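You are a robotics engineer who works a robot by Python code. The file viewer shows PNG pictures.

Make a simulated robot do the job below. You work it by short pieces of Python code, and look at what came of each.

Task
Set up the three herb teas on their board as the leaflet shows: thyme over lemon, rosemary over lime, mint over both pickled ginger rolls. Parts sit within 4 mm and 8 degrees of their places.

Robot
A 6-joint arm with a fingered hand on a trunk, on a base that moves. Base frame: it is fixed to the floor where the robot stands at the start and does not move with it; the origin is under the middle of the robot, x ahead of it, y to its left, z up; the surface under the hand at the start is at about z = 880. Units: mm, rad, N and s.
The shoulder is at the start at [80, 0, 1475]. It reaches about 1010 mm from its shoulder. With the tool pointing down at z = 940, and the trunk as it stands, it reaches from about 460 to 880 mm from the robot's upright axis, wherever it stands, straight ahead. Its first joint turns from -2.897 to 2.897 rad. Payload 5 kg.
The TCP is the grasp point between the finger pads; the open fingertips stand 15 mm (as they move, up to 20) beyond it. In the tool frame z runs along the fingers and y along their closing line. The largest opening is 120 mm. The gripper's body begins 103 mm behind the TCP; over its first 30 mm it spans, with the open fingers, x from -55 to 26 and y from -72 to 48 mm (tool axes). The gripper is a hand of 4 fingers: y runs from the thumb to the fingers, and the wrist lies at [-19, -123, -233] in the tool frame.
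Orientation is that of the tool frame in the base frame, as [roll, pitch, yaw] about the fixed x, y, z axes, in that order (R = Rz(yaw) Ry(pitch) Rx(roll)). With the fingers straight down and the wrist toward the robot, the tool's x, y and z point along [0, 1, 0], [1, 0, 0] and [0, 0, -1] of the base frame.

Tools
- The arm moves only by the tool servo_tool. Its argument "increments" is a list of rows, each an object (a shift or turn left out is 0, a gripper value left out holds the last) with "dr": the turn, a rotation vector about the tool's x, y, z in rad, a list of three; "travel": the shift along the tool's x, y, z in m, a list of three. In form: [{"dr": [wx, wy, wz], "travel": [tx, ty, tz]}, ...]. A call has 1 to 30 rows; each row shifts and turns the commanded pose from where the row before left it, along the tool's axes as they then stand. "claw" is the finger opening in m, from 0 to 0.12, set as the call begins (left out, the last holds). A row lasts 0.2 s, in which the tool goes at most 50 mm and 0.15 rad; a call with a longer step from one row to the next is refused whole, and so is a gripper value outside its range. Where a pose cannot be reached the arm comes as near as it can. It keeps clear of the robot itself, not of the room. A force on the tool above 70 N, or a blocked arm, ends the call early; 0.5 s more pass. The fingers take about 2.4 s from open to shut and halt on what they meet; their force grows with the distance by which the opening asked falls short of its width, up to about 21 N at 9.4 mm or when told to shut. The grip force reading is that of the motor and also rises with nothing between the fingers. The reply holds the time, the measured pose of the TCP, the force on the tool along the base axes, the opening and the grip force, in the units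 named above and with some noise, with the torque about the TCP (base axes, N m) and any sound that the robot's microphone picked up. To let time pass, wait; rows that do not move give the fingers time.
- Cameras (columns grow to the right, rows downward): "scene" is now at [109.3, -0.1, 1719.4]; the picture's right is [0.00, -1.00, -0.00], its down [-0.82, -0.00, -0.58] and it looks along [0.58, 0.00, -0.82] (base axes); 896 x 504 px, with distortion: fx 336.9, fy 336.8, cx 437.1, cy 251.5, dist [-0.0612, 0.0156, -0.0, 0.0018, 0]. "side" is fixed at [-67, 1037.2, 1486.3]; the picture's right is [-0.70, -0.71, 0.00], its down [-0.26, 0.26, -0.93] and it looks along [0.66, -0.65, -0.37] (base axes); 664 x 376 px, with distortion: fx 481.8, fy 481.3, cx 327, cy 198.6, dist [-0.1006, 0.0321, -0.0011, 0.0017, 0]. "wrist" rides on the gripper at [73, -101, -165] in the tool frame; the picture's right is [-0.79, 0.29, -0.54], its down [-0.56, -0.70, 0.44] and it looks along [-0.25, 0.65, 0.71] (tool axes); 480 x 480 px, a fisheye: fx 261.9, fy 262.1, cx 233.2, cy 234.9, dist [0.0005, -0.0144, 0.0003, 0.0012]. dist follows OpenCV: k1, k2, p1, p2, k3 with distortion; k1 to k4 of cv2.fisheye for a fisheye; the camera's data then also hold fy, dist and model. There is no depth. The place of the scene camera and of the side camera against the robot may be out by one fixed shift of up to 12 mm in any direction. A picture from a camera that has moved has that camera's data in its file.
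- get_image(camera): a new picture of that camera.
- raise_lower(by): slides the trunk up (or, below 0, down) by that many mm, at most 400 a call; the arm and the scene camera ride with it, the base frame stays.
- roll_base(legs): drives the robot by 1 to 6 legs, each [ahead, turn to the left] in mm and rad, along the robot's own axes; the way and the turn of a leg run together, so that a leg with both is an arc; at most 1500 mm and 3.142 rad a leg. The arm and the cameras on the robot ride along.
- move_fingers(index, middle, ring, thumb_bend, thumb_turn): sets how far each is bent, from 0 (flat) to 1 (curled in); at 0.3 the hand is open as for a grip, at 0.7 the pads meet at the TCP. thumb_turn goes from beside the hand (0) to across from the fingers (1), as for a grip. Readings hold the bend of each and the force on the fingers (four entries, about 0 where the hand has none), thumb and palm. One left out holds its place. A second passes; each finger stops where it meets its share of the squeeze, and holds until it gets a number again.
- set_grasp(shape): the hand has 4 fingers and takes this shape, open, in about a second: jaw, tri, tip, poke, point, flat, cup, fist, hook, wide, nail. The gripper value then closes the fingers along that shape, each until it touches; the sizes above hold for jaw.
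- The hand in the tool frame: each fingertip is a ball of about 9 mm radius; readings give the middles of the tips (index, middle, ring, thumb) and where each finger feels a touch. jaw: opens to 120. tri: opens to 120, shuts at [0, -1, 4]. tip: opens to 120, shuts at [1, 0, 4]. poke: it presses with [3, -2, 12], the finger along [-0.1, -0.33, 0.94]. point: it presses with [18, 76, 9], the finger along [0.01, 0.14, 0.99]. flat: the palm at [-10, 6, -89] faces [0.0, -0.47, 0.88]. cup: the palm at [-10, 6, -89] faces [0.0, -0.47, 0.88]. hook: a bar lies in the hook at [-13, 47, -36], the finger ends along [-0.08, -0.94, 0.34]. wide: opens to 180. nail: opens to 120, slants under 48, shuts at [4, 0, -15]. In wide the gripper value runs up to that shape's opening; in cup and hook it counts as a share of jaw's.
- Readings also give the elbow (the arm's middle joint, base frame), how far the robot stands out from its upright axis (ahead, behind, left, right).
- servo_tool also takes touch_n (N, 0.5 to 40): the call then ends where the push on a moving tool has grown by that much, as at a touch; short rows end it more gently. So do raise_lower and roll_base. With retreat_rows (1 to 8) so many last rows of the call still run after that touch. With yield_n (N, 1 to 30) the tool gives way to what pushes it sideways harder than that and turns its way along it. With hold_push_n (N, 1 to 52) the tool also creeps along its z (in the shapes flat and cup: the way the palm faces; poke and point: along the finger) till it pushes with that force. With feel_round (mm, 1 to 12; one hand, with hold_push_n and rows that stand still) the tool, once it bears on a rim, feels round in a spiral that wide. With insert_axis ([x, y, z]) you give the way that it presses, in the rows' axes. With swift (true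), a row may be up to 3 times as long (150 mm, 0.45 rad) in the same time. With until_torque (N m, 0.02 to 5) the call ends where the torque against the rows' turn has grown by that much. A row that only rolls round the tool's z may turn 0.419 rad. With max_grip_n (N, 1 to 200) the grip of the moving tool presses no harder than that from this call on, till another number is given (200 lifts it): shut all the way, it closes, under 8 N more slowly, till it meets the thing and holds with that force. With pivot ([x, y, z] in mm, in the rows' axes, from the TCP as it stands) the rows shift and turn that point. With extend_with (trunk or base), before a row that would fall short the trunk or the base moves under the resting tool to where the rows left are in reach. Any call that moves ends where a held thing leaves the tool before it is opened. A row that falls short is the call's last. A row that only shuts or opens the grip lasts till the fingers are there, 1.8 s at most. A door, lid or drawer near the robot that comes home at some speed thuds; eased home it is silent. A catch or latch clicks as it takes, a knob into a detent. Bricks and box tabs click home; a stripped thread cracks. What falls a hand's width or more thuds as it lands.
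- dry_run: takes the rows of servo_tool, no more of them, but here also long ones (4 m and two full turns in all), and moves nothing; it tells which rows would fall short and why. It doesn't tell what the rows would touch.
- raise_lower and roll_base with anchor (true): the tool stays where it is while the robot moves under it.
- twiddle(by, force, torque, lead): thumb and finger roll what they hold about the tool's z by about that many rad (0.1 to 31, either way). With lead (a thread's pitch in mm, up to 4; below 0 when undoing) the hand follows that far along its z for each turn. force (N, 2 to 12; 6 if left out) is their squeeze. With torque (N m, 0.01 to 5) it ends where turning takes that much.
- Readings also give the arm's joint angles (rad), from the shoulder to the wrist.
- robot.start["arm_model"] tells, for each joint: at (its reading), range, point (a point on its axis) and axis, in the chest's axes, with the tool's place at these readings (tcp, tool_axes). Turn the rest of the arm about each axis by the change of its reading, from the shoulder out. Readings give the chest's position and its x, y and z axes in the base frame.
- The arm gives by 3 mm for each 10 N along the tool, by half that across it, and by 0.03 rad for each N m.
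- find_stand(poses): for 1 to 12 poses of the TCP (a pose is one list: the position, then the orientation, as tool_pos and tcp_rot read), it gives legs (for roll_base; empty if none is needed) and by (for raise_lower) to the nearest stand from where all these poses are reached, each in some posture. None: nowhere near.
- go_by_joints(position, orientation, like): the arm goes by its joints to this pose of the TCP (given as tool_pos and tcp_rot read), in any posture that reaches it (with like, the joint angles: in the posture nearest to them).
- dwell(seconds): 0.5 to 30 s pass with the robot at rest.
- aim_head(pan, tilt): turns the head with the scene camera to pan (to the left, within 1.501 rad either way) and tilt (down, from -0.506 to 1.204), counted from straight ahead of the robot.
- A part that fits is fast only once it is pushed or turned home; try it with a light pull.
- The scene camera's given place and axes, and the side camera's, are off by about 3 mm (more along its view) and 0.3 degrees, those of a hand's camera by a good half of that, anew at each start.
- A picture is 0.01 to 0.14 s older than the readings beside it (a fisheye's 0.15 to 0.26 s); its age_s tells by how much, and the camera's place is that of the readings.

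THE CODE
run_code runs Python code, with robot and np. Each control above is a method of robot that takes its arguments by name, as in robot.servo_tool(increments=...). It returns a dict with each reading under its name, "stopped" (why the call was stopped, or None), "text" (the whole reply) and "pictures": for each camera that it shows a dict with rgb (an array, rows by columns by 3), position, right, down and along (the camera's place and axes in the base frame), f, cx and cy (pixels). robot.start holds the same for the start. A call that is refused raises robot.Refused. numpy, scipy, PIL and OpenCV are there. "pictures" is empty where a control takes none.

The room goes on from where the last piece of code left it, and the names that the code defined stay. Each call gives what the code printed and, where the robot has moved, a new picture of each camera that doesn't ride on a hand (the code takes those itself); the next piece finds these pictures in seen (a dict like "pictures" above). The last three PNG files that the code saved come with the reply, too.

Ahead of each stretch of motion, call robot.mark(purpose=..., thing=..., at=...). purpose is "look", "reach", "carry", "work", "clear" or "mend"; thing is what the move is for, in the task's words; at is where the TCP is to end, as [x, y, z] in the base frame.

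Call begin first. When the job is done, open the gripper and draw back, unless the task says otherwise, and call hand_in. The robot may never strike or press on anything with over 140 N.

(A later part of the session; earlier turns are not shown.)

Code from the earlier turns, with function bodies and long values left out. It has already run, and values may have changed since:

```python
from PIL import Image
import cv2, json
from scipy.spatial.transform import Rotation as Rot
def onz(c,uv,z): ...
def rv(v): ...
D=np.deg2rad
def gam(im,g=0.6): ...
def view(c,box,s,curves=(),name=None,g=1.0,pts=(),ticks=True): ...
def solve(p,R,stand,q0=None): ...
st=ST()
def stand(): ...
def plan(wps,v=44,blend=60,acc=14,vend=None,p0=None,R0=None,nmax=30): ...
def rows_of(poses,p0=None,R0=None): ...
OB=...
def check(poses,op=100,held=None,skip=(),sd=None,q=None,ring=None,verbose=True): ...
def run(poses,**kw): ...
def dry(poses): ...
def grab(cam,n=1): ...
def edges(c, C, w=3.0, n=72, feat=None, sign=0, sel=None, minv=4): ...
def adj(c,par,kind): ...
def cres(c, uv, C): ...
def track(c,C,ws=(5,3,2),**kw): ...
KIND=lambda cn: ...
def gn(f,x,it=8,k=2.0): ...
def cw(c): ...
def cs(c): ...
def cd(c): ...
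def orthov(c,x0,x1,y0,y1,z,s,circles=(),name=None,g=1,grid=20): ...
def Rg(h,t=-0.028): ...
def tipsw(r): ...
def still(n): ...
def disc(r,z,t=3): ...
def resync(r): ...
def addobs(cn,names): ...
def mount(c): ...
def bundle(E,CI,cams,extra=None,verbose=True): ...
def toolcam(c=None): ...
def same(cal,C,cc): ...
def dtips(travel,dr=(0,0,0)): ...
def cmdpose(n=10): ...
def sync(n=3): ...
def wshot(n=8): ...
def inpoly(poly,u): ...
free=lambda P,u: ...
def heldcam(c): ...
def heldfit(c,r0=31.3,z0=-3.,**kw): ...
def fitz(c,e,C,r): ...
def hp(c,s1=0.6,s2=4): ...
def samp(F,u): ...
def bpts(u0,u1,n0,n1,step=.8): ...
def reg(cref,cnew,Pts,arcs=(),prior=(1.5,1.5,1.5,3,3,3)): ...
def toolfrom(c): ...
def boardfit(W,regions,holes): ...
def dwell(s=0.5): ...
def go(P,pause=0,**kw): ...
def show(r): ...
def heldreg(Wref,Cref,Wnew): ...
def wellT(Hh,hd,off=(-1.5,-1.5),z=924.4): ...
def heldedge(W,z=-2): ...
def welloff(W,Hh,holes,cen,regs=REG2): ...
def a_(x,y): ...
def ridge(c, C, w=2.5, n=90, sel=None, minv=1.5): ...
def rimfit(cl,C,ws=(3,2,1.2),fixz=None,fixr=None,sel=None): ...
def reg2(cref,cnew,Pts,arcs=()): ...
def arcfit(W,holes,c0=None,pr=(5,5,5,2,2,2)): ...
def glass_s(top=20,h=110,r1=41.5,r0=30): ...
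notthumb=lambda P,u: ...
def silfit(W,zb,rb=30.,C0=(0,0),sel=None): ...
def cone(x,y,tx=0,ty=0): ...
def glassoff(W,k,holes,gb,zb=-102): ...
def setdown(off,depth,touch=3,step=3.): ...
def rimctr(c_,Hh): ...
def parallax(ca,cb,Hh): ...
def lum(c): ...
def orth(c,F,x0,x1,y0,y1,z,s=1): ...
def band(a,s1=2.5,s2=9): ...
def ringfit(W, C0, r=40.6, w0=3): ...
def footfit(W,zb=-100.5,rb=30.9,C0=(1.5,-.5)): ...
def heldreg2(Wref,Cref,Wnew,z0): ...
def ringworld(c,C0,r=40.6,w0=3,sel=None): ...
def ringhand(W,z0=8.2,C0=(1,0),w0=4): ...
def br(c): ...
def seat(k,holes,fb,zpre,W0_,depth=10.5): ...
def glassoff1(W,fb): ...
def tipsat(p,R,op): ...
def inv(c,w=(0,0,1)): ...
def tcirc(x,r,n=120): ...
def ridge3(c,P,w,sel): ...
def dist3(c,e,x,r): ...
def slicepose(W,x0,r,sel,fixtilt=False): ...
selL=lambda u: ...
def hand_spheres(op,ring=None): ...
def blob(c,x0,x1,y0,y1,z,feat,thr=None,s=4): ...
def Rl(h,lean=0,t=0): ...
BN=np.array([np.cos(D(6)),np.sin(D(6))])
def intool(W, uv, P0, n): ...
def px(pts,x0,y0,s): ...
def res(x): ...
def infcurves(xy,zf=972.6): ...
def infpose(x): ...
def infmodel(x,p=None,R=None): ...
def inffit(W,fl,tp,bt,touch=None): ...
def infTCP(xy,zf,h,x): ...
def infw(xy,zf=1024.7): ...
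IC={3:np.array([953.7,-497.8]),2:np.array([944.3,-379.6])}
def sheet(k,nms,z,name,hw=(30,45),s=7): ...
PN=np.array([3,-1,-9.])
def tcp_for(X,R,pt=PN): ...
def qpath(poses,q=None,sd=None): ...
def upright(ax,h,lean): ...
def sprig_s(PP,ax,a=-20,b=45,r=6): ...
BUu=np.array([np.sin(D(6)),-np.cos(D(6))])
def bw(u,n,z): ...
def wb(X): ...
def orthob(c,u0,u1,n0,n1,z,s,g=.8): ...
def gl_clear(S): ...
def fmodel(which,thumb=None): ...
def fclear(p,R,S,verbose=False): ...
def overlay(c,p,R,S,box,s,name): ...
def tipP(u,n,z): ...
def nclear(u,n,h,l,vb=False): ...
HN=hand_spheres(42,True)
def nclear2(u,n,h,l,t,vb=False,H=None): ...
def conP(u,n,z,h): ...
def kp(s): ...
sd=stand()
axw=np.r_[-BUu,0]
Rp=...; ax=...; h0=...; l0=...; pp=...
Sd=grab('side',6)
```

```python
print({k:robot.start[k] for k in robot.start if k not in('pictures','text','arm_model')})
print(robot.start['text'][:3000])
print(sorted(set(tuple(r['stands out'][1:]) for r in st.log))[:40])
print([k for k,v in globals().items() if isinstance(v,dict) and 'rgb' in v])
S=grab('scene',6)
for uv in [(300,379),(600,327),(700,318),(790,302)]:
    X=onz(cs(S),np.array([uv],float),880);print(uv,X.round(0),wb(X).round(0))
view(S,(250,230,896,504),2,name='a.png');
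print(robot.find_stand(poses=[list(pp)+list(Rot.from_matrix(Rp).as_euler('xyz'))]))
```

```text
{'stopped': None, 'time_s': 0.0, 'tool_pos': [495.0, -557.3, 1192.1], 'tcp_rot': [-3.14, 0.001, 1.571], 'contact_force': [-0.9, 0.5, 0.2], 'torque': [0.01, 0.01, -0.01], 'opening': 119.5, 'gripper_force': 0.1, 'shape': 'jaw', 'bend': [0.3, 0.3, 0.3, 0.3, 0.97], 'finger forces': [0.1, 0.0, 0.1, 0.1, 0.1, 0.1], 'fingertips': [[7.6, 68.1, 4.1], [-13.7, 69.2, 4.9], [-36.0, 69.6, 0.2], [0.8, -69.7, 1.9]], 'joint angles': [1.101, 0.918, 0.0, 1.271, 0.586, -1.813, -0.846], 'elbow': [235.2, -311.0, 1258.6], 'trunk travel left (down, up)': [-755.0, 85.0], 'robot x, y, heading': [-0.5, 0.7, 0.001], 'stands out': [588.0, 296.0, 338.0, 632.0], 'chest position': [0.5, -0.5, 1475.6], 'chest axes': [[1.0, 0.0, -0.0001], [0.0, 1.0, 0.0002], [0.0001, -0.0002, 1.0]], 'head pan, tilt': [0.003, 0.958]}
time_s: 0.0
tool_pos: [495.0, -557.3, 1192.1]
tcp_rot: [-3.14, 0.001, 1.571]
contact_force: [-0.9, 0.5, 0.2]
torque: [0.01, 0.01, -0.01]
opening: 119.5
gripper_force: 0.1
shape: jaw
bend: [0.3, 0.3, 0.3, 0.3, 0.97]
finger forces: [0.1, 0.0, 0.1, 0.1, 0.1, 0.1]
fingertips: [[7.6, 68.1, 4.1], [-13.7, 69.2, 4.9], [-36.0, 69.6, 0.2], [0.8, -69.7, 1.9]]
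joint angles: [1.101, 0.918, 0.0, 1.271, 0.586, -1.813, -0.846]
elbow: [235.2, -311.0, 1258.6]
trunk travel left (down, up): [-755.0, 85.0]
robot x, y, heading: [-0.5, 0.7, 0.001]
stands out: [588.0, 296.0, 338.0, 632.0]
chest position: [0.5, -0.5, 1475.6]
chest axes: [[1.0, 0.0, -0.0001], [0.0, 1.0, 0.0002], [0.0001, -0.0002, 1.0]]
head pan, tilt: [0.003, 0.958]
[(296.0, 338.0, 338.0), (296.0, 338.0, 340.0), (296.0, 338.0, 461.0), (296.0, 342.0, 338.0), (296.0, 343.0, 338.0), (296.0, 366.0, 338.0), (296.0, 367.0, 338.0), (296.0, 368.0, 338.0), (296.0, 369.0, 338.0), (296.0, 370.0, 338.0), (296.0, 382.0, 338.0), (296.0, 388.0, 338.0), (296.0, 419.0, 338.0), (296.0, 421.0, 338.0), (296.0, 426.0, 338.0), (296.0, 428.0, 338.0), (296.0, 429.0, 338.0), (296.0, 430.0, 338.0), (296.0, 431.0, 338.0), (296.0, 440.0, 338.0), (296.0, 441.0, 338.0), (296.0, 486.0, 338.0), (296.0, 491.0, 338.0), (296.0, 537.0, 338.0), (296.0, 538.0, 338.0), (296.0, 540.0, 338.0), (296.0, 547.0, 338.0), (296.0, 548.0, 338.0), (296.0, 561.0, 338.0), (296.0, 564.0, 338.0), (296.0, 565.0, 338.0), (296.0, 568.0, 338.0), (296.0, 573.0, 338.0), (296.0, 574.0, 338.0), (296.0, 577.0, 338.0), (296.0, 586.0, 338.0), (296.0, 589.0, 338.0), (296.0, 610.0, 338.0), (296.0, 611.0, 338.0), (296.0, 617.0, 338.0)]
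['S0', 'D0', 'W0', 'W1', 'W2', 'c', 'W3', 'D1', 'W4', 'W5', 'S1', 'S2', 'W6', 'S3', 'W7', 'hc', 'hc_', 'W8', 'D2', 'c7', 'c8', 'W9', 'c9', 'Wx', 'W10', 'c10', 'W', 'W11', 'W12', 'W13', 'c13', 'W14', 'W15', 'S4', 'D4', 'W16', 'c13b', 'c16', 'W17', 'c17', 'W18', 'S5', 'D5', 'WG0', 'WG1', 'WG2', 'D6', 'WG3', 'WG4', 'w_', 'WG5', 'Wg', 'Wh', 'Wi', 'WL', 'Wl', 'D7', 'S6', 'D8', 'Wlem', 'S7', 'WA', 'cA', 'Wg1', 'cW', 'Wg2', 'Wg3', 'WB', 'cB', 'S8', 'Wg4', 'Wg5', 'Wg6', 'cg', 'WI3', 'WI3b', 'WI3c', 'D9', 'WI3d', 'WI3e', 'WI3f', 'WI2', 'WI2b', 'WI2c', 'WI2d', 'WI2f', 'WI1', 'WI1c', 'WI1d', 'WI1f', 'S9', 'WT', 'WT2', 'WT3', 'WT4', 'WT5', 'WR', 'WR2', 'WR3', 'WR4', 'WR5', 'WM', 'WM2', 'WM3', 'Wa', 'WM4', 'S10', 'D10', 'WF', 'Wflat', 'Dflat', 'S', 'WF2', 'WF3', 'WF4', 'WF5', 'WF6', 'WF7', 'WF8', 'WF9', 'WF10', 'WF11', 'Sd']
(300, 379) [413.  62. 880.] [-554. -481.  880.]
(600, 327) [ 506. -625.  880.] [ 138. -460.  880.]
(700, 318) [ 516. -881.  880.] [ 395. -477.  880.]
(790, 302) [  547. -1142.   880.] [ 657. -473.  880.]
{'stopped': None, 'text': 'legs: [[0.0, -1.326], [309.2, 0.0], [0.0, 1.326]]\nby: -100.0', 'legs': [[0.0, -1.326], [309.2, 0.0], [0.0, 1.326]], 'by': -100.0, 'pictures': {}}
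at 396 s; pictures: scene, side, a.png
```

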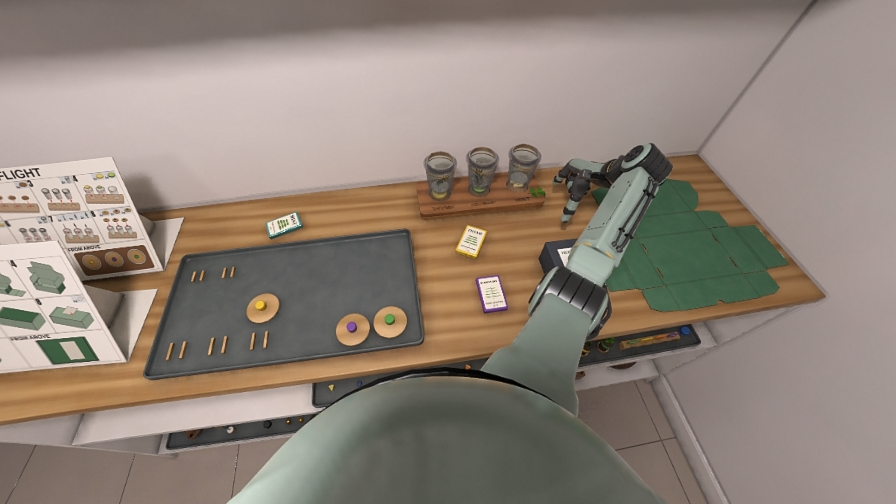

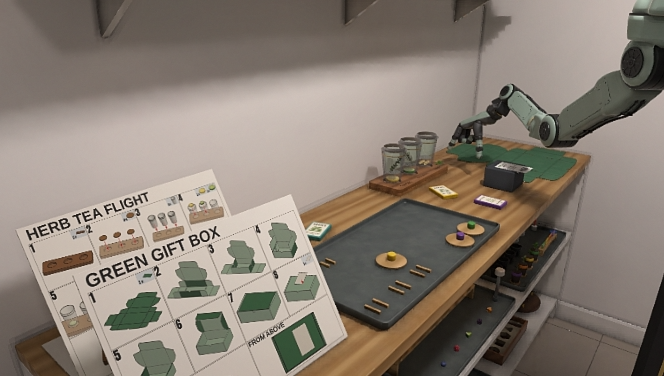

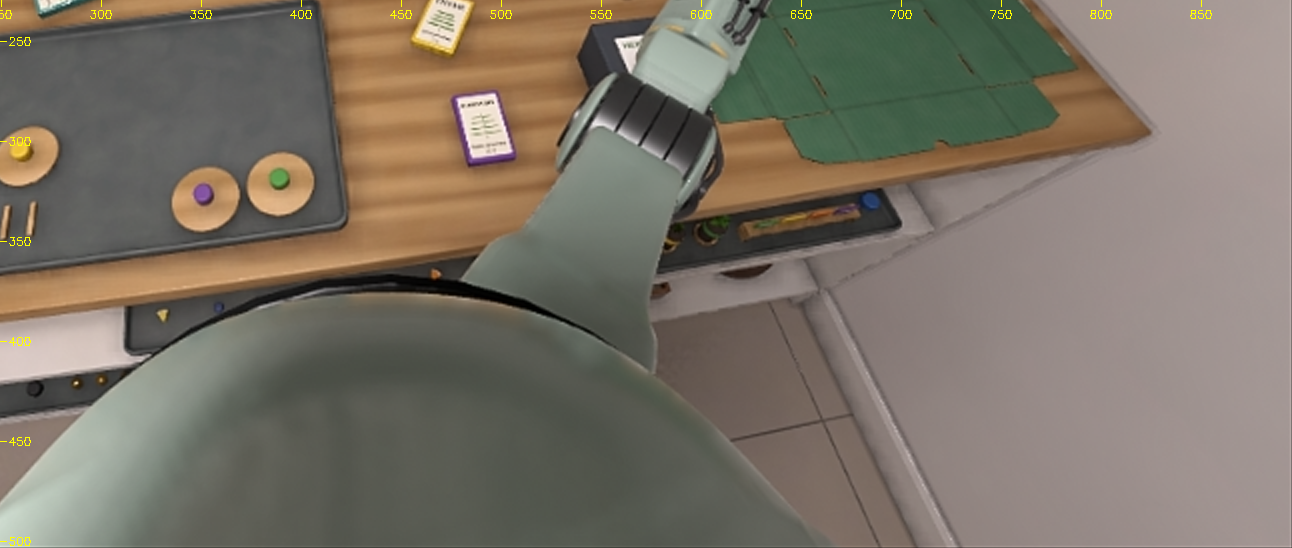

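```python
print(OB)
q_now=np.array(st.r['joint angles'])
for h0,l0,t0 in((2,-13,-4),(0,-12,-4),(2,-12,-5),(4,-13,-5)):
  Rp=Rl(h0,l0,D(t0));pp=tcp_for(bw(110,-39,910.5),Rp);ax=Rp.T@np.r_[-np.cos(D(4))*BUu+np.sin(D(4))*BN,0];print((h0,l0,t0),'ax',ax.round(3),nclear2(110,-39,h0,l0,t0,True))
  for dz in(-90,-120,-150,-180):
    s=(sd[0],sd[1],sd[2],sd[3]+dz)
    q,e,pts=solve(pp,Rp,s,q_now)
    out=[f'  dz {dz} pinch e {e:.1f} q4 {q[3]:.2f} elbow {pts[3].round(0)}']
    q2,e2,_=solve(tcp_for(bw(118,-55,1050),Rp),Rp,s,q_now);out.append(f'up e {e2:.1f} q4 {q2[3]:.2f}')
    for hh in(5,15):
        Rr=upright(ax,hh,76);pr=tcp_for(np.r_[IC[3],1052],Rr);q3,e3,p3=solve(pr,Rr,s,np.array([.1,.7,0,1.2,-1.,-.7,-.4]));out.append(f'rel{hh} e {e3:.1f} q5,6,7 {q3[4:].round(2)} elbow {p3[3].round(0)}')
    print(' | '.join(out))
```

```text
{'box': (590, -590, 85, 960), 'G3': (np.float64(953.7), np.float64(-497.8), 46, 1025.5), 'G2': (np.float64(944.3), np.float64(-379.6), 46, 1025.5), 'G1': (np.float64(928.3), np.float64(-262.6), 46, 1025.5), 'lidY': (581, 182, 40, 894.5), 'knobY': (581, 182, 12, 911.5), 'lidP': (519, -44, 40, 894.5), 'knobP': (519, -44, 12, 911.5), 'lidG': (535, -130, 40, 894.5), 'knobG': (535, -130, 12, 911.5), 'C1': (np.float64(928.3), np.float64(-262.6), 38, 1034), 'C2': (np.float64(944.3), np.float64(-379.6), 38, 1034), 'C3': (np.float64(953.7), np.float64(-497.8), 38, 1034)}
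(2, -13, -4) ax [ 1.  -0.   0.2] {'G1': 220.9, 'G2': 123.6, 'G3': 10.3, 'wall': 56.8}
  dz -90 pinch e 0.2 q4 0.21 elbow [ 510. -444. 1197.] | up e 0.0 q4 0.75 | rel5 e 0.0 q5,6,7 [-1.  -0.9 -0.5] elbow [ 486. -260. 1028.] | rel15 e 0.0 q5,6,7 [-0.7 -0.8 -0.8] elbow [ 463. -272. 1005.]
  dz -120 pinch e 0.0 q4 0.47 elbow [ 502. -439. 1136.] | up e 0.0 q4 0.76 | rel5 e 0.0 q5,6,7 [-0.9 -0.9 -0.6] elbow [ 493. -261. 1006.] | rel15 e 0.0 q5,6,7 [-0.7 -0.8 -0.8] elbow [ 471. -274.  983.]
  dz -150 pinch e 0.0 q4 0.56 elbow [ 502. -439. 1104.] | up e 0.0 q4 0.76 | rel5 e 0.0 q5,6,7 [-0.9 -1.  -0.7] elbow [ 501. -262.  986.] | rel15 e 0.0 q5,6,7 [-0.6 -0.9 -0.9] elbow [ 480. -275.  964.]
  dz -180 pinch e 0.0 q4 0.62 elbow [ 503. -440. 1079.] | up e 0.0 q4 0.75 | rel5 e 0.0 q5,6,7 [-0.9 -1.  -0.7] elbow [ 509. -263.  968.] | rel15 e 0.0 q5,6,7 [-0.6 -0.9 -0.9] elbow [ 490. -277.  946.]
(0, -12, -4) ax [ 1.  -0.   0.2] {'G1': 213.8, 'G2': 122.8, 'G3': 9.6, 'wall': 57.2}
  dz -90 pinch e 0.0 q4 0.47 elbow [ 499. -434. 1150.] | up e 0.0 q4 0.82 | rel5 e 0.0 q5,6,7 [-1.  -0.9 -0.5] elbow [ 482. -259. 1023.] | rel15 e 0.0 q5,6,7 [-0.7 -0.8 -0.7] elbow [ 458. -271. 1001.]
  dz -120 pinch e 0.0 q4 0.58 elbow [ 497. -433. 1115.] | up e 0.0 q4 0.83 | rel5 e 0.0 q5,6,7 [-1.  -0.9 -0.6] elbow [ 489. -260. 1001.] | rel15 e 0.0 q5,6,7 [-0.7 -0.8 -0.8] elbow [ 467. -273.  979.]
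  dz -150 pinch e 0.0 q4 0.66 elbow [ 498. -434. 1088.] | up e 0.0 q4 0.83 | rel5 e 0.0 q5,6,7 [-0.9 -0.9 -0.6] elbow [ 497. -261.  981.] | rel15 e 0.0 q5,6,7 [-0.7 -0.8 -0.9] elbow [ 476. -274.  959.]
  dz -180 pinch e 0.0 q4 0.71 elbow [ 501. -435. 1065.] | up e 0.0 q4 0.81 | rel5 e 0.0 q5,6,7 [-0.9 -1.  -0.7] elbow [ 505. -262.  962.] | rel15 e 0.0 q5,6,7 [-0.6 -0.9 -0.9] elbow [ 486. -276.  940.]
(2, -12, -5) ax [ 1.  -0.   0.2] {'G1': 218.6, 'G2': 122.0, 'G3': 9.0, 'wall': 57.6}
  dz -90 pinch e 0.0 q4 0.43 elbow [ 499. -437. 1156.] | up e 0.0 q4 0.81 | rel5 e 0.0 q5,6,7 [-1.  -0.9 -0.5] elbow [ 485. -259. 1026.] | rel15 e 0.0 q5,6,7 [-0.7 -0.8 -0.8] elbow [ 461. -271. 1003.]
  dz -120 pinch e 0.0 q4 0.56 elbow [ 497. -436. 1119.] | up e 0.0 q4 0.82 | rel5 e 0.0 q5,6,7 [-0.9 -0.9 -0.6] elbow [ 492. -260. 1004.] | rel15 e 0.0 q5,6,7 [-0.7 -0.8 -0.8] elbow [ 469. -273.  982.]
  dz -150 pinch e 0.0 q4 0.64 elbow [ 498. -436. 1091.] | up e 0.0 q4 0.81 | rel5 e 0.0 q5,6,7 [-0.9 -1.  -0.7] elbow [ 499. -261.  984.] | rel15 e 0.0 q5,6,7 [-0.7 -0.9 -0.9] elbow [ 479. -274.  962.]
  dz -180 pinch e 0.0 q4 0.69 elbow [ 500. -437. 1067.] | up e 0.0 q4 0.80 | rel5 e 0.0 q5,6,7 [-0.9 -1.  -0.7] elbow [ 508. -262.  966.] | rel15 e 0.0 q5,6,7 [-0.6 -0.9 -0.9] elbow [ 489. -276.  944.]
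(4, -13, -5) ax [1.  0.  0.2] {'G1': 225.6, 'G2': 122.9, 'G3': 9.7, 'wall': 57.3}
  dz -90 pinch e 2.2 q4 0.13 elbow [ 511. -448. 1209.] | up e 0.0 q4 0.74 | rel5 e 0.0 q5,6,7 [-0.9 -0.9 -0.6] elbow [ 488. -260. 1031.] | rel15 e 0.0 q5,6,7 [-0.7 -0.8 -0.8] elbow [ 465. -272. 1007.]
  dz -120 pinch e 0.0 q4 0.43 elbow [ 503. -443. 1142.] | up e 0.0 q4 0.75 | rel5 e 0.0 q5,6,7 [-0.9 -1.  -0.6] elbow [ 495. -261. 1009.] | rel15 e 0.0 q5,6,7 [-0.7 -0.9 -0.9] elbow [ 474. -274.  986.]
  dz -150 pinch e 0.0 q4 0.53 elbow [ 501. -442. 1108.] | up e 0.0 q4 0.75 | rel5 e 0.0 q5,6,7 [-0.9 -1.  -0.7] elbow [ 503. -262.  989.] | rel15 e 0.0 q5,6,7 [-0.6 -0.9 -0.9] elbow [ 483. -275.  967.]
  dz -180 pinch e 0.0 q4 0.60 elbow [ 503. -443. 1082.] | up e 0.0 q4 0.73 | rel5 e 0.0 q5,6,7 [-0.8 -1.  -0.8] elbow [ 512. -263.  971.] | rel15 e 0.0 q5,6,7 [-0.6 -1.  -1. ] elbow [ 493. -277.  949.]
at 396 s; pictures: none, as the robot has not moved
```

```python
h0,l0,t0=2,-12.5,-4.5
Rp=Rl(h0,l0,D(t0));pp=tcp_for(bw(110.5,-39,910.5),Rp)
robot.mark(purpose='mend',thing='mint sprig',at=[float(v) for v in pp])
r=robot.raise_lower(by=-120,anchor=True);st.r=r;st.log.append(r);show(r)
print(r['chest position'],r['joint angles'],r['elbow'])
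sync()
zt=Rp[:,2]
wps=[(pp+np.r_[16*BUu-22*BN,34],Rp,30),(pp+np.r_[4*BUu,16],Rp,0)]
P=plan(wps,v=22,acc=10,vend=5)
check(P,op=60,ring=True,skip=('G3','C3'))
for i,(p,R) in enumerate(P):
    op=max(45,115-50*max(0,(i+1)*.2-.1));print(i,wb(p).round(0),round(op),fclear(p,R,hand_spheres(op,True),True))
print(robot.dry_run(increments=rows_of(P+[(pp,Rp)]))['text'])
```

```text
t 398.3 pos [828.8, -583.2, 976.0] err [ 0.4 -0.9  1. ] F [0.4, 0.6, -0.7] open 119.7 grip 0.1 ff [0.1, 0.1, 0.0, 0.0, 0.0, 0.0] cz 1266.4  
[100.4, -224.6, 1266.4] [0.637, 0.963, 0.0, 1.114, 0.539, -1.625, -0.405] [458.3, -455.0, 1068.1]
sync [ 0.7  0.4 -0.7] [-0.3  0.2 -0.7]
8 rows; ik err 0.0 q4 0.52..1.05 q6 -1.58..-1.19 q2min 0.98 dqmax 0.11 | near: {}
0 [ 129. -126.  970.] 110 {'G1': 269.3, 'G2': 154.5, 'G3': 43.3, 'board': 66.2, 'top': 92.3, 'card': 191.6, 'wall': 119.6}
1 [ 129. -108.  961.] 100 {'G1': 266.5, 'G2': 151.0, 'G3': 37.0, 'board': 58.2, 'top': 82.3, 'card': 187.6, 'wall': 107.7}
2 [128. -90. 951.] 90 {'G1': 264.3, 'G2': 147.8, 'G3': 32.1, 'board': 49.2, 'top': 71.5, 'card': 185.6, 'wall': 94.2}
3 [127. -71. 941.] 80 {'G1': 259.2, 'G2': 144.2, 'G3': 28.3, 'board': 39.7, 'top': 60.6, 'card': 185.5, 'wall': 80.6}
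4 [124. -56. 931.] 70 {'G1': 248.2, 'G2': 136.9, 'G3': 22.1, 'board': 30.3, 'top': 51.1, 'card': 184.3, 'wall': 68.6}
5 [120. -46. 924.] 60 {'G1': 237.7, 'G2': 131.1, 'G3': 14.3, 'board': 17.7, 'top': 44.0, 'card': 182.4, 'wall': 61.1}
6 [117. -40. 919.] 50 {'G1': 230.7, 'G2': 127.4, 'G3': 9.8, 'board': 11.8, 'top': 39.6, 'card': 181.8, 'wall': 57.7}
7 [116. -37. 917.] 45 {'G1': 227.8, 'G2': 125.8, 'G3': 8.1, 'board': 10.0, 'top': 37.8, 'card': 181.8, 'wall': 56.5}
every row is in reach
fingertips at the last pose, as now bent (base frame): [[992.0, -552.0, 904.0], [916.0, -578.0, 953.0], [912.0, -601.0, 958.0], [854.0, -554.0, 894.0]]
at 398 s; pictures: scene, side
```

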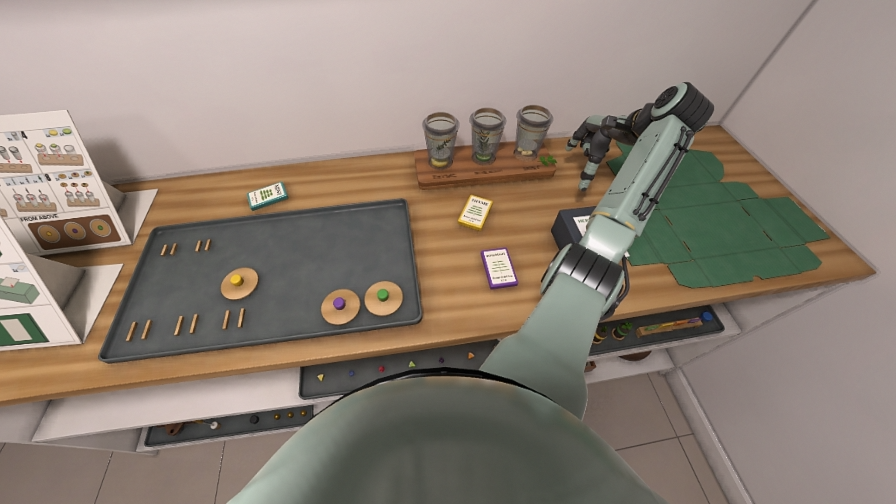

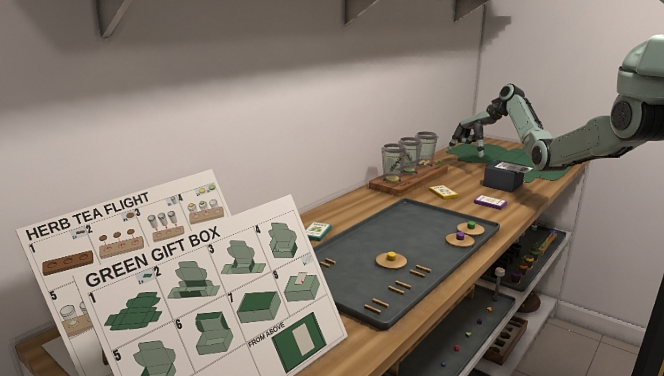

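```python
wps=[(pp+np.r_[18*BUu-24*BN,36],Rp,30),(pp+np.r_[5*BUu,15],Rp,0)]
P=plan(wps,v=19,acc=9,vend=5)
r=go(P,pause=1,claw=0.045,max_grip_n=3)
print(r['fingertips'],r['joint angles'])
WN=wshot(10);c=cw(WN)
Image.fromarray(cv2.resize(gam(WN['rgb'],.8),None,fx=2,fy=2,interpolation=cv2.INTER_CUBIC)).save('a.png')
im=orthob(c,70,150,-90,10,911,9)
ft=np.array(r['fingertips'])@st.R.T+st.p;print(wb(ft).round(1),wb(st.p+st.R@PN).round(1))
Image.fromarray(im).save('b.png')
```

```text
t 400.4 pos [925.2, -560.0, 915.5] err [ 1.1 -1.2 -0.7] F [0.2, -0.1, 0.1] open 45.5 grip 0.0 ff [0.0, 0.1, 0.0, 0.0, 0.1, 0.0] cz 1266.6  
[[2.7, 32.3, -16.2], [-11.7, -4.4, -56.0], [-33.7, -7.4, -66.4], [2.6, -33.0, -17.4]] [0.545, 1.138, 0.0, 0.539, 0.592, -1.204, -0.621]
[[120.2  -6.6 935. ]
 [139.4 -47.8 967.8]
 [162.7 -53.2 972.9]
 [114.9 -71.6 931.1]] [115.5 -39.  925.5]
at 400 s; pictures: scene, side, a.png, b.png
```

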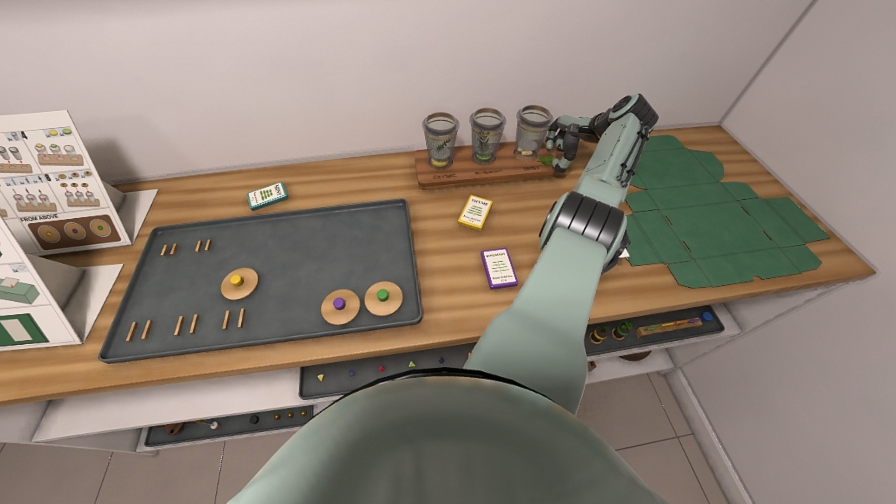

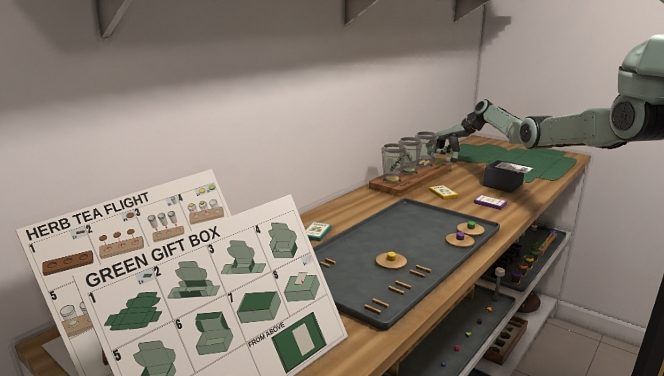

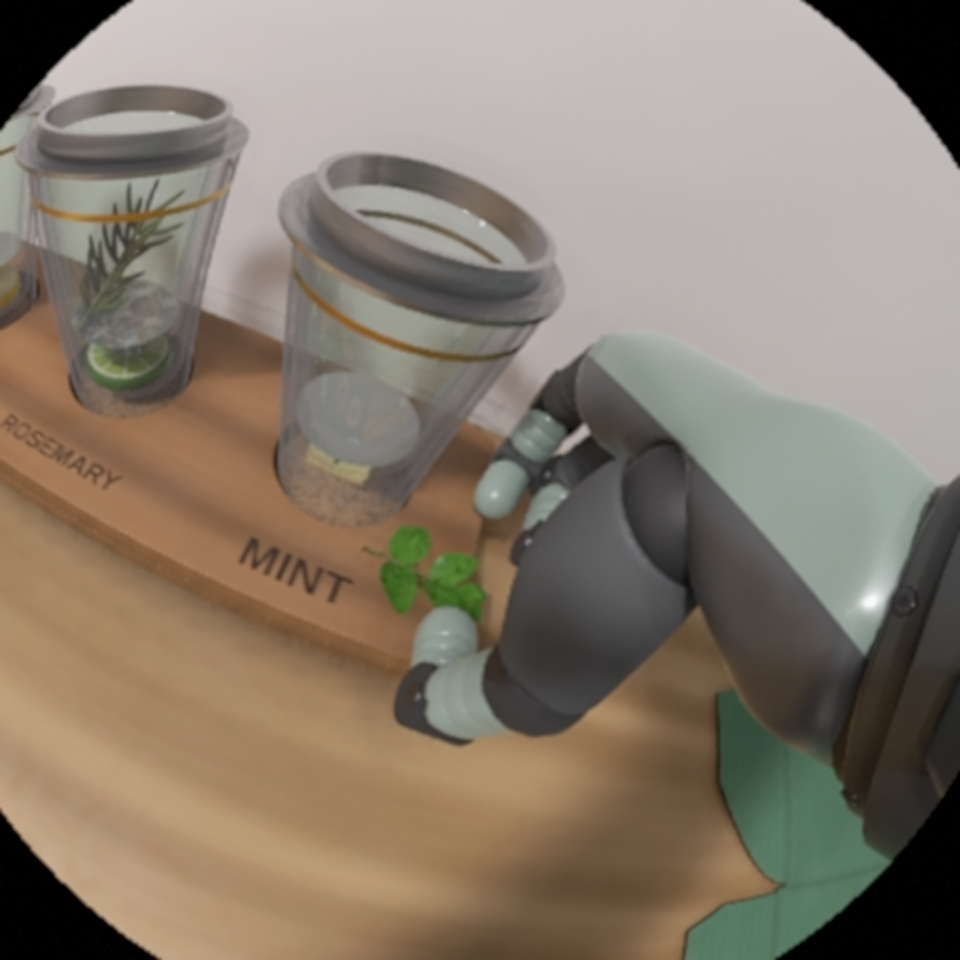

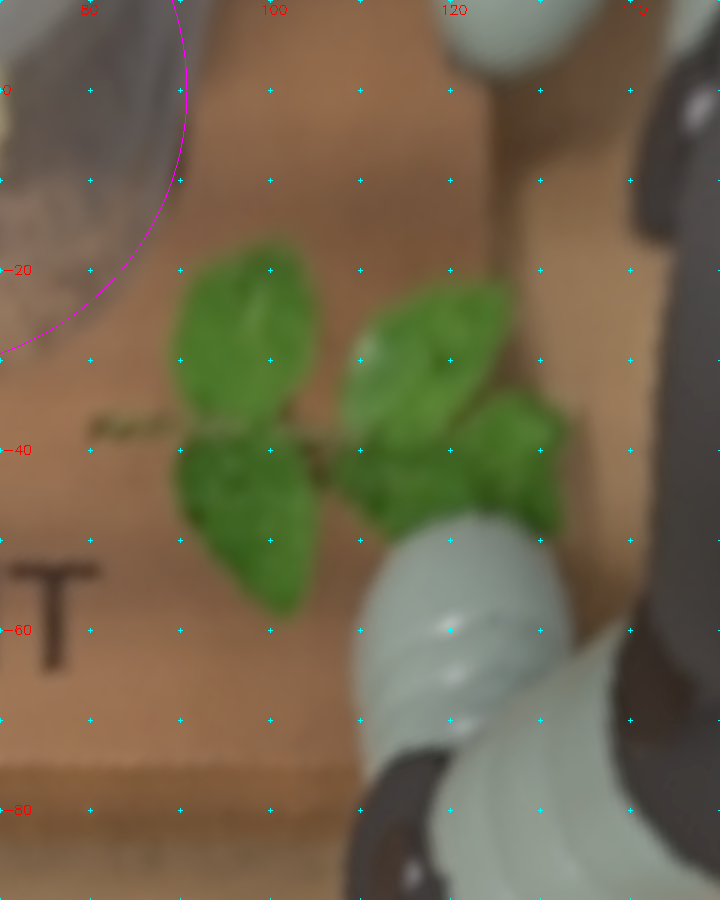

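```python
for cand in((2,-13,-2.5),(1,-13,-2.5),(1,-12.5,-2.),(0,-13,-2.)):
    R=Rl(cand[0],cand[1],D(cand[2]));p=tcp_for(bw(107.5,-38,910.5),R);q,e,_=solve(p,R,stand(),np.array(st.r['joint angles']))
    print(cand,round(e,1),q.round(2).tolist(),nclear2(107.5,-38,*cand,True),wb(np.array(st.r['fingertips'])[[0,3]]@R.T+p).round(1).tolist())
np.set_printoptions(precision=2,suppress=True)
h0,l0,t0=1,-12.5,-2.5
Rp=Rl(h0,l0,D(t0));pp=tcp_for(bw(107.8,-38,910.5),Rp)
P=plan([(pp+np.r_[0.5*BUu,3.5],Rp,0)],v=6,acc=4,vend=3)
print(robot.dry_run(increments=rows_of(P+[(pp+Rp[:,2]*3,Rp)]))['text'])
```

```text
(2, -13, -2.5) 0.0 [0.53, 1.2, 0.0, 0.37, 0.59, -1.14, -0.66] {'G1': 217.6, 'G2': 121.0, 'G3': 7.3, 'wall': 54.5} [[112.0, -5.3, 918.9], [107.2, -70.4, 917.2]]
(1, -13, -2.5) 0.0 [0.53, 1.17, 0.0, 0.43, 0.58, -1.16, -0.62] {'G1': 215.6, 'G2': 121.4, 'G3': 7.8, 'wall': 54.8} [[112.6, -5.4, 918.9], [106.6, -70.4, 917.2]]
(1, -12.5, -2.0) 0.0 [0.52, 1.18, 0.0, 0.43, 0.56, -1.15, -0.62] {'G1': 214.0, 'G2': 120.6, 'G3': 6.9, 'wall': 54.3} [[112.5, -5.3, 918.6], [106.6, -70.3, 917.5]]
(0, -13, -2.0) 0.0 [0.53, 1.17, 0.0, 0.45, 0.56, -1.16, -0.6] {'G1': 213.4, 'G2': 121.9, 'G3': 8.2, 'wall': 54.6} [[113.1, -5.4, 918.6], [106.1, -70.3, 917.5]]
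every row is in reach
fingertips at the last pose, as now bent (base frame): [[955.0, -551.0, 915.0], [918.0, -575.0, 950.0], [914.0, -597.0, 955.0], [890.0, -552.0, 914.0]]
at 400 s; pictures: scene, side
```

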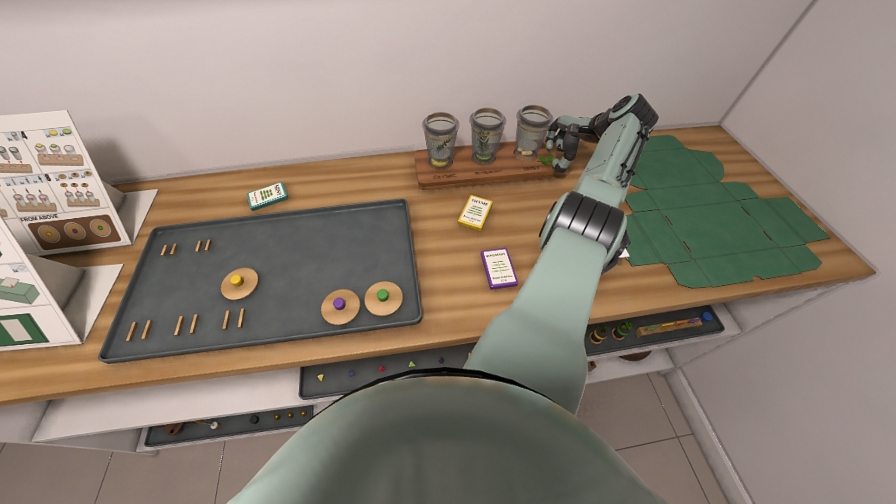

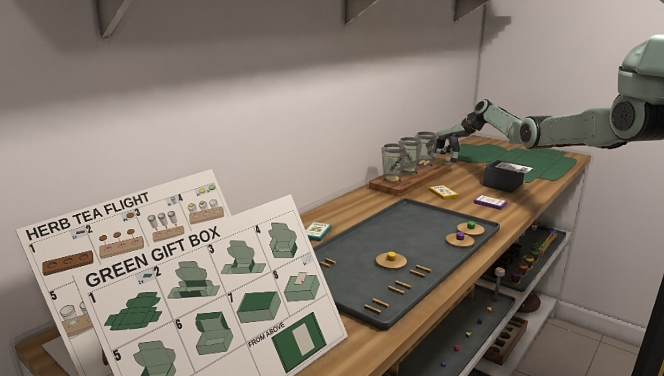

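```python
h0,l0,t0=1,-12.5,-2.
Rp=Rl(h0,l0,D(t0));pp=tcp_for(bw(107.8,-38,910.5),Rp)
P=plan([(pp+np.r_[0.5*BUu,3.0],Rp,0)],v=6,acc=4,vend=3)
r=go(P,pause=1)
if not r['stopped'] and max(r['finger forces'])<1.5:
    r=run(still(3),hold_push_n=3)
    sync()
print(r['fingertips'],r['joint angles'],r['text'][-400:])
WN2=wshot(10);c=cw(WN2)
Image.fromarray(cv2.resize(gam(WN2['rgb'],.8),None,fx=2,fy=2,interpolation=cv2.INTER_CUBIC)).save('a.png')
im=orthob(c,70,150,-90,10,911,9)
ft=np.array(r['fingertips'])@st.R.T+st.p;print(wb(ft).round(1),wb(st.p+st.R@PN).round(1))
Image.fromarray(im).save('b.png')
```

```text
t 401.7 pos [923.8, -553.3, 904.7] err [-0.1 -1.7  0.6] F [-0.2, 0.0, -0.3] open 45.5 grip 0.1 ff [0.1, 0.0, 0.0, 0.1, 0.0, 0.0] cz 1266.6  
t 402.7 pos [923.6, -552.7, 902.4] err [-0.3 -1.1 -1.7] F [-1.9, -0.9, 3.3] open 45.8 grip 0.0 ff [0.0, 0.1, 0.1, 0.0, 3.6, 0.0] cz 1266.7  {'mean force': [0.0, -0.2, 1.21], 'touch': [None, None, None, [-4.1, -35.4, -6.9]]}
sync [-0.8  0.  -3.7] [-0.1  0.   0.2]
[[2.7, 32.3, -16.2], [-11.7, -4.4, -56.0], [-33.7, -7.4, -66.4], [2.6, -33.0, -17.4]] [0.527, 1.147, 0.0, 0.497, 0.559, -1.189, -0.606] 497, 0.559, -1.189, -0.606]
elbow: [507.0, -438.2, 1134.9]
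joints allow a turn about the tool's z of: [1.396, 0.0]
trunk travel left (down, up): [-545.0, 295.0]
robot x, y, heading: [98.3, -222.5, -0.046]
stands out: [914.0, 296.0, 338.0, 428.0]
chest position: [100.1, -224.5, 1266.7]
chest axes: [[0.9989, -0.0462, 0.0003], [0.0462, 0.9989, 0.0], [-0.0003, 0.0, 1.0]]
head pan, tilt: [0.003, 0.958]
[[113.1  -6.1 917.9]
 [132.1 -46.  952.3]
 [155.5 -51.4 957.6]
 [107.3 -71.1 916.8]] [108.2 -38.8 909.8]
at 403 s; pictures: scene, side, a.png, b.png
```

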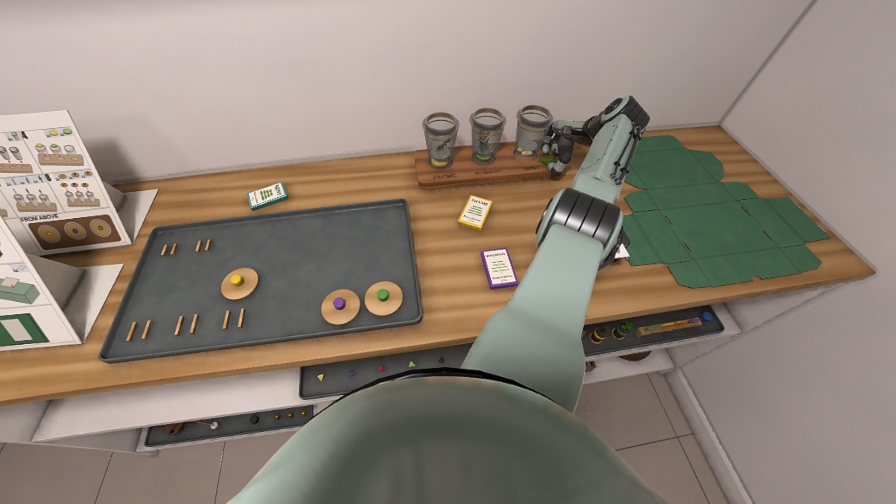

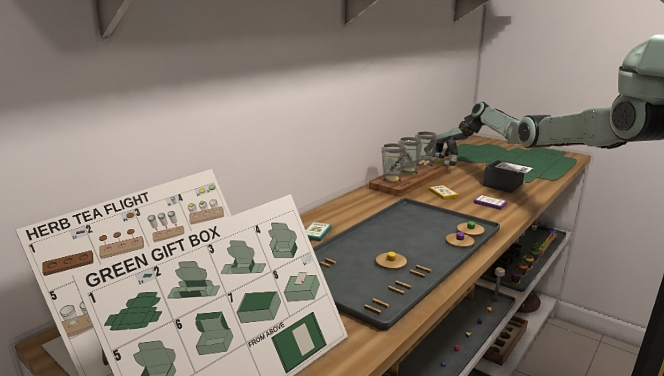

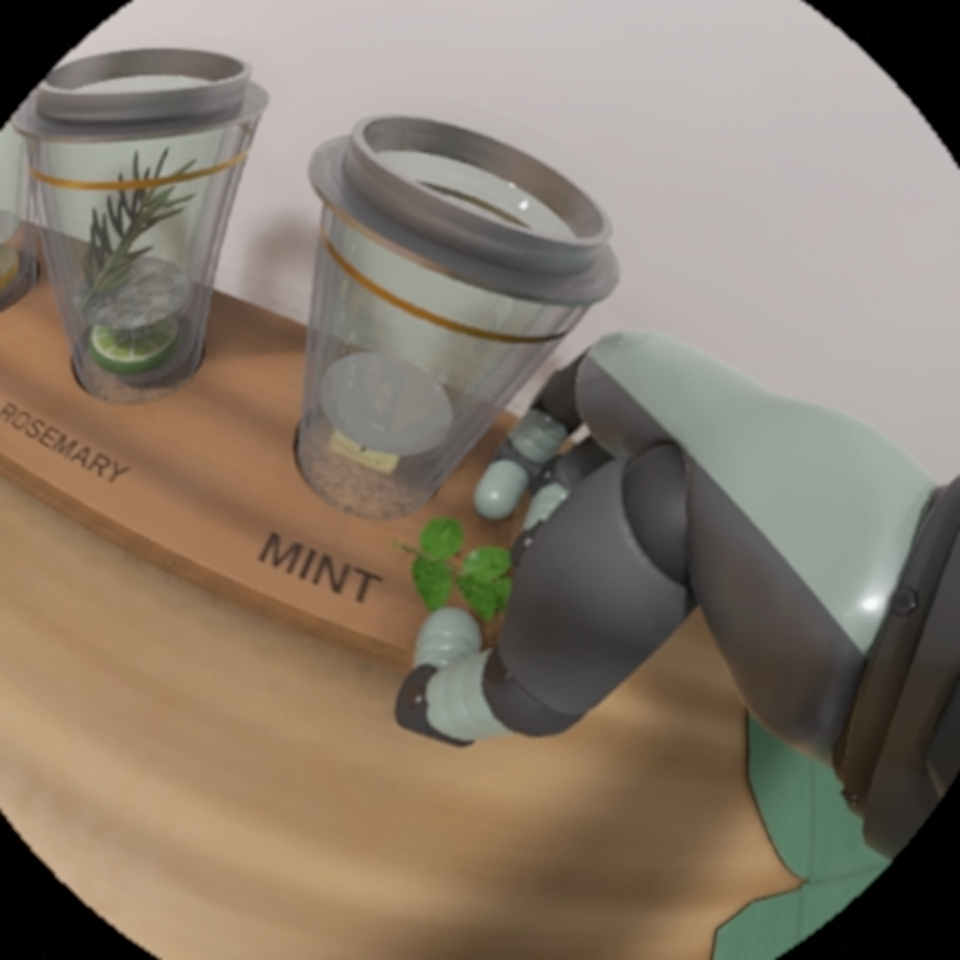

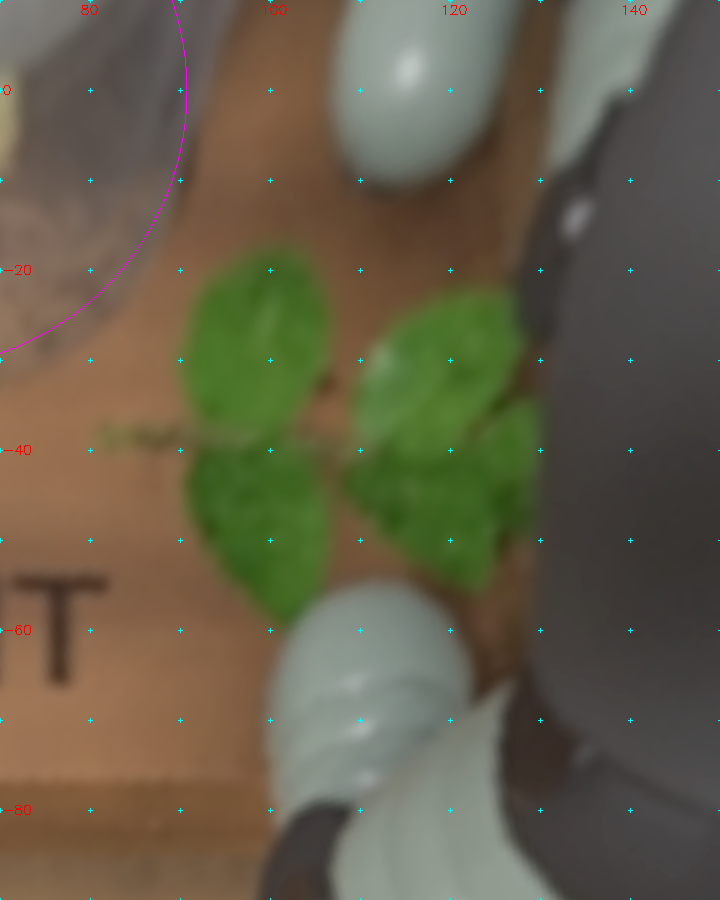

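```python
def mintpath(p0,R0,ax,hrel=8,tilt=8,off=9,zrel=1052):
    Rr=upright(ax,hrel,75)
    Rr=rv(np.r_[BN,0]*D(tilt))@Rr
    Rm=lambda f: Rot.from_rotvec(Rot.from_matrix(Rr@R0.T).as_rotvec()*f).as_matrix()@R0
    X0=p0+R0@PN
    lift=[(p0+np.r_[1*BUu-.5*BN,5],R0),(p0+np.r_[3*BUu-2*BN,15],R0)]
    Xr=np.r_[np.array(IC[3])+off*BUu,zrel]
    wps=[(tcp_for(bw(124,-55,1000),R0),R0,30),(tcp_for(bw(119,-52,1054),Rm(.12)),Rm(.12),25),(tcp_for(Xr+[-3,-3,5],Rm(.55)),Rm(.55),25),(tcp_for(Xr,Rr),Rr,0)]
    return lift+plan(wps,v=43,acc=20,vend=14,p0=lift[-1][0],R0=R0),Rr
R1=Rl(1,-12.5,D(-1.2));axw=np.r_[-np.cos(D(4))*BUu+np.sin(D(4))*BN,0];ax=R1.T@axw
P,Rr=mintpath(st.p,R1,ax)
print('stem dir at release (u,n,z)',np.round([(Rr@ax)[:2]@BUu,(Rr@ax)[:2]@BN,(Rr@ax)[2]],2))
check(P,op=22,ring=True,skip=('G3','C3','G2','C2'))
yv=np.array([0,1.,0]);SP=np.array([np.r_[PN+ax*a+yv*b,3] for a,b in((28,0),(9,21),(9,-21),(-16,16),(-16,-16),(-25,0))])
pprev,Rprev=st.p,R1
for i,(p,R) in enumerate(P):
    m=fclear(p,R,hand_spheres(22,True),True);Xs=SP[:,:3]@R.T+p;d=np.hypot(*(Xs[:,:2]-IC[3]).T)
    ring=np.minimum(np.hypot(np.maximum(np.abs(d-35.6)-1.5,0),np.maximum(Xs[:,2]-1034,0)),np.hypot(np.maximum(np.abs(d-40)-6,0),np.maximum(Xs[:,2]-1026,0)))
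    print(i,wb(p+R@PN).round(0),'step %.0f %.3f'%(np.linalg.norm(p-pprev),np.linalg.norm(Rot.from_matrix(R@Rprev.T).as_rotvec())),m['G1'],m['G2'],m['G3'],m['wall'],'sprig',ring.min().round(1));pprev,Rprev=p,R
print(fclear(*P[-1],hand_spheres(44,True),True))
print(robot.dry_run(increments=rows_of([(st.p,R1)]+P))['text'])
```

```text
stem dir at release (u,n,z) [-0.14 -0.   -0.99]
17 rows; ik err 0.0 q4 0.38..1.30 q6 -1.49..-0.98 q2min 0.80 dqmax 0.15 | near: {'hand-wall': (22, 16), 'hand-top': (28, 0)}
0 [109. -39. 915.] step 5 0.000 217.2 121.6 8.0 59.8 sprig 0.0
1 [111. -41. 925.] step 10 0.000 222.5 122.9 5.4 61.3 sprig 0.0
2 [114. -44. 944.] step 20 0.000 233.3 126.5 9.9 64.9 sprig 3.2
3 [121. -51. 982.] step 39 0.003 250.3 133.9 16.2 71.9 sprig 12.5
4 [ 122.  -54. 1023.] step 42 0.072 248.8 132.3 16.9 74.2 sprig 15.3
5 [ 116.  -49. 1052.] step 30 0.127 244.1 129.0 26.5 69.6 sprig 22.0
6 [ 106.  -40. 1055.] step 13 0.127 233.2 118.3 20.2 60.1 sprig 13.2
7 [  96.  -30. 1056.] step 13 0.127 207.9 107.3 17.3 50.2 sprig 10.3
8 [  86.  -20. 1056.] step 13 0.127 178.9 96.9 16.8 40.4 sprig 17.3
9 [  77.  -11. 1057.] step 13 0.127 150.4 87.1 15.7 30.6 sprig 16.1
10 [  71.   -5. 1057.] step 8 0.127 125.6 80.0 15.4 24.7 sprig 17.8
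11 [  70.   -4. 1056.] step 1 0.127 106.0 71.7 14.2 23.9 sprig 16.9
12 [  69.   -3. 1055.] step 1 0.127 87.6 59.9 13.0 23.3 sprig 16.1
13 [  68.   -3. 1054.] step 1 0.127 72.3 47.7 11.6 22.8 sprig 15.3
14 [  68.   -2. 1053.] step 1 0.112 63.1 36.7 10.3 22.4 sprig 14.8
15 [  68.   -2. 1052.] step 0 0.071 60.0 29.7 9.5 22.2 sprig 14.4
16 [  68.   -2. 1052.] step 0 0.029 59.5 26.8 9.2 22.1 sprig 14.3
{'G1': 59.5, 'G2': 26.8, 'G3': 8.9, 'board': 99.0, 'top': 129.9, 'card': 112.9, 'wall': 16.6}
every row is in reach
fingertips at the last pose, as now bent (base frame): [[987.0, -497.0, 1055.0], [946.0, -469.0, 1083.0], [941.0, -468.0, 1106.0], [922.0, -504.0, 1054.0]]
at 403 s; pictures: scene, side
```

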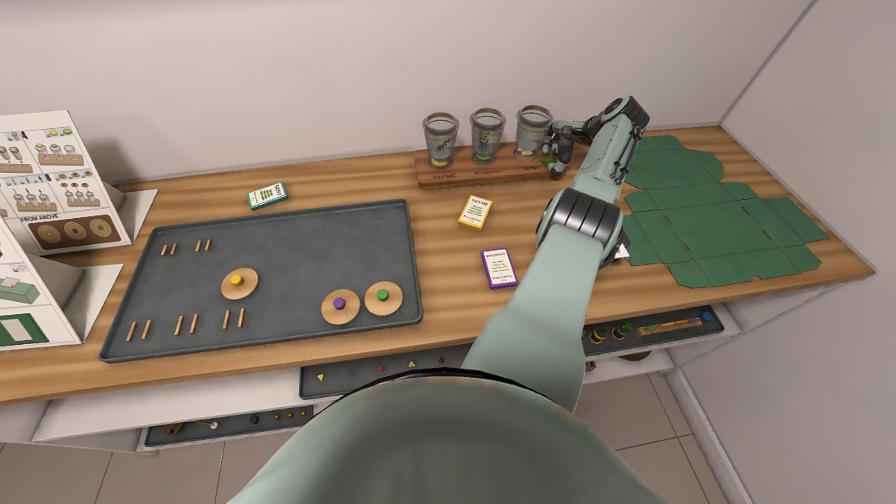

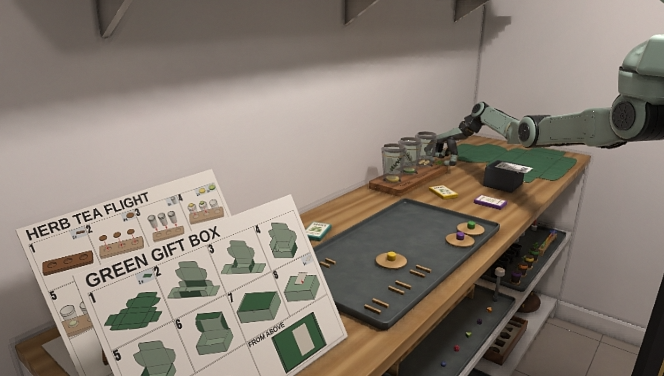

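```python
thumb=np.array([2.6,-33,-7.])
p1=st.p+st.R@thumb-R1@thumb
r=run([(p1,R1)],claw=0.0,max_grip_n=3,hold_push_n=3)
print(r['text'][:900])
```

```text
t 403.4 pos [922.9, -551.9, 902.5] err [-0.1 -0.4  2.6] F [-0.7, -1.3, 2.6] open 35.5 grip 0.1 ff [0.0, 0.0, 0.0, 0.1, 2.5, 0.0] cz 1266.6  {'touch': [None, None, None, [-3.5, -29.2, -7.4]]}
time_s: 403.4
tool_pos: [922.9, -551.9, 902.5]
tcp_rot: [3.123, -0.216, 1.586]
contact_force: [-0.7, -1.3, 2.6]
torque: [-0.03, 0.04, 0.04]
opening: 35.5
gripper_force: 0.1
shape: nail
bend: [0.71, 0.93, 0.95, 0.48, 1.0]
finger forces: [0.0, 0.0, 0.0, 0.1, 2.5, 0.0]
fingertips: [[2.9, 25.3, -15.3], [-11.7, -4.4, -56.0], [-33.7, -7.4, -66.4], [3.3, -26.5, -16.7]]
touch: [-, -, -, [-3.5, -29.2, -7.4]]
joint angles: [0.524, 1.166, 0.0, 0.461, 0.548, -1.185, -0.604]
elbow: [509.3, -437.7, 1144.7]
joints allow a turn about the tool's z of: [1.396, 0.0]
trunk travel left (down, up): [-545.0, 295.0]
robot x, y, heading: [98.3, -222.5, -0.046]
stands out: [910.0, 296.0, 338.0, 427.0]
chest position: [100.1, -224.5, 1266.6]
chest axes: [[0.9989, -0.0461, 0.0003], [0.0461, 0.9989, 0.0], [-0.0003, 0.0, 1.0]]
head pan, tilt: [0.003, 0.958]
at 403 s; pictures: scene, side
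```

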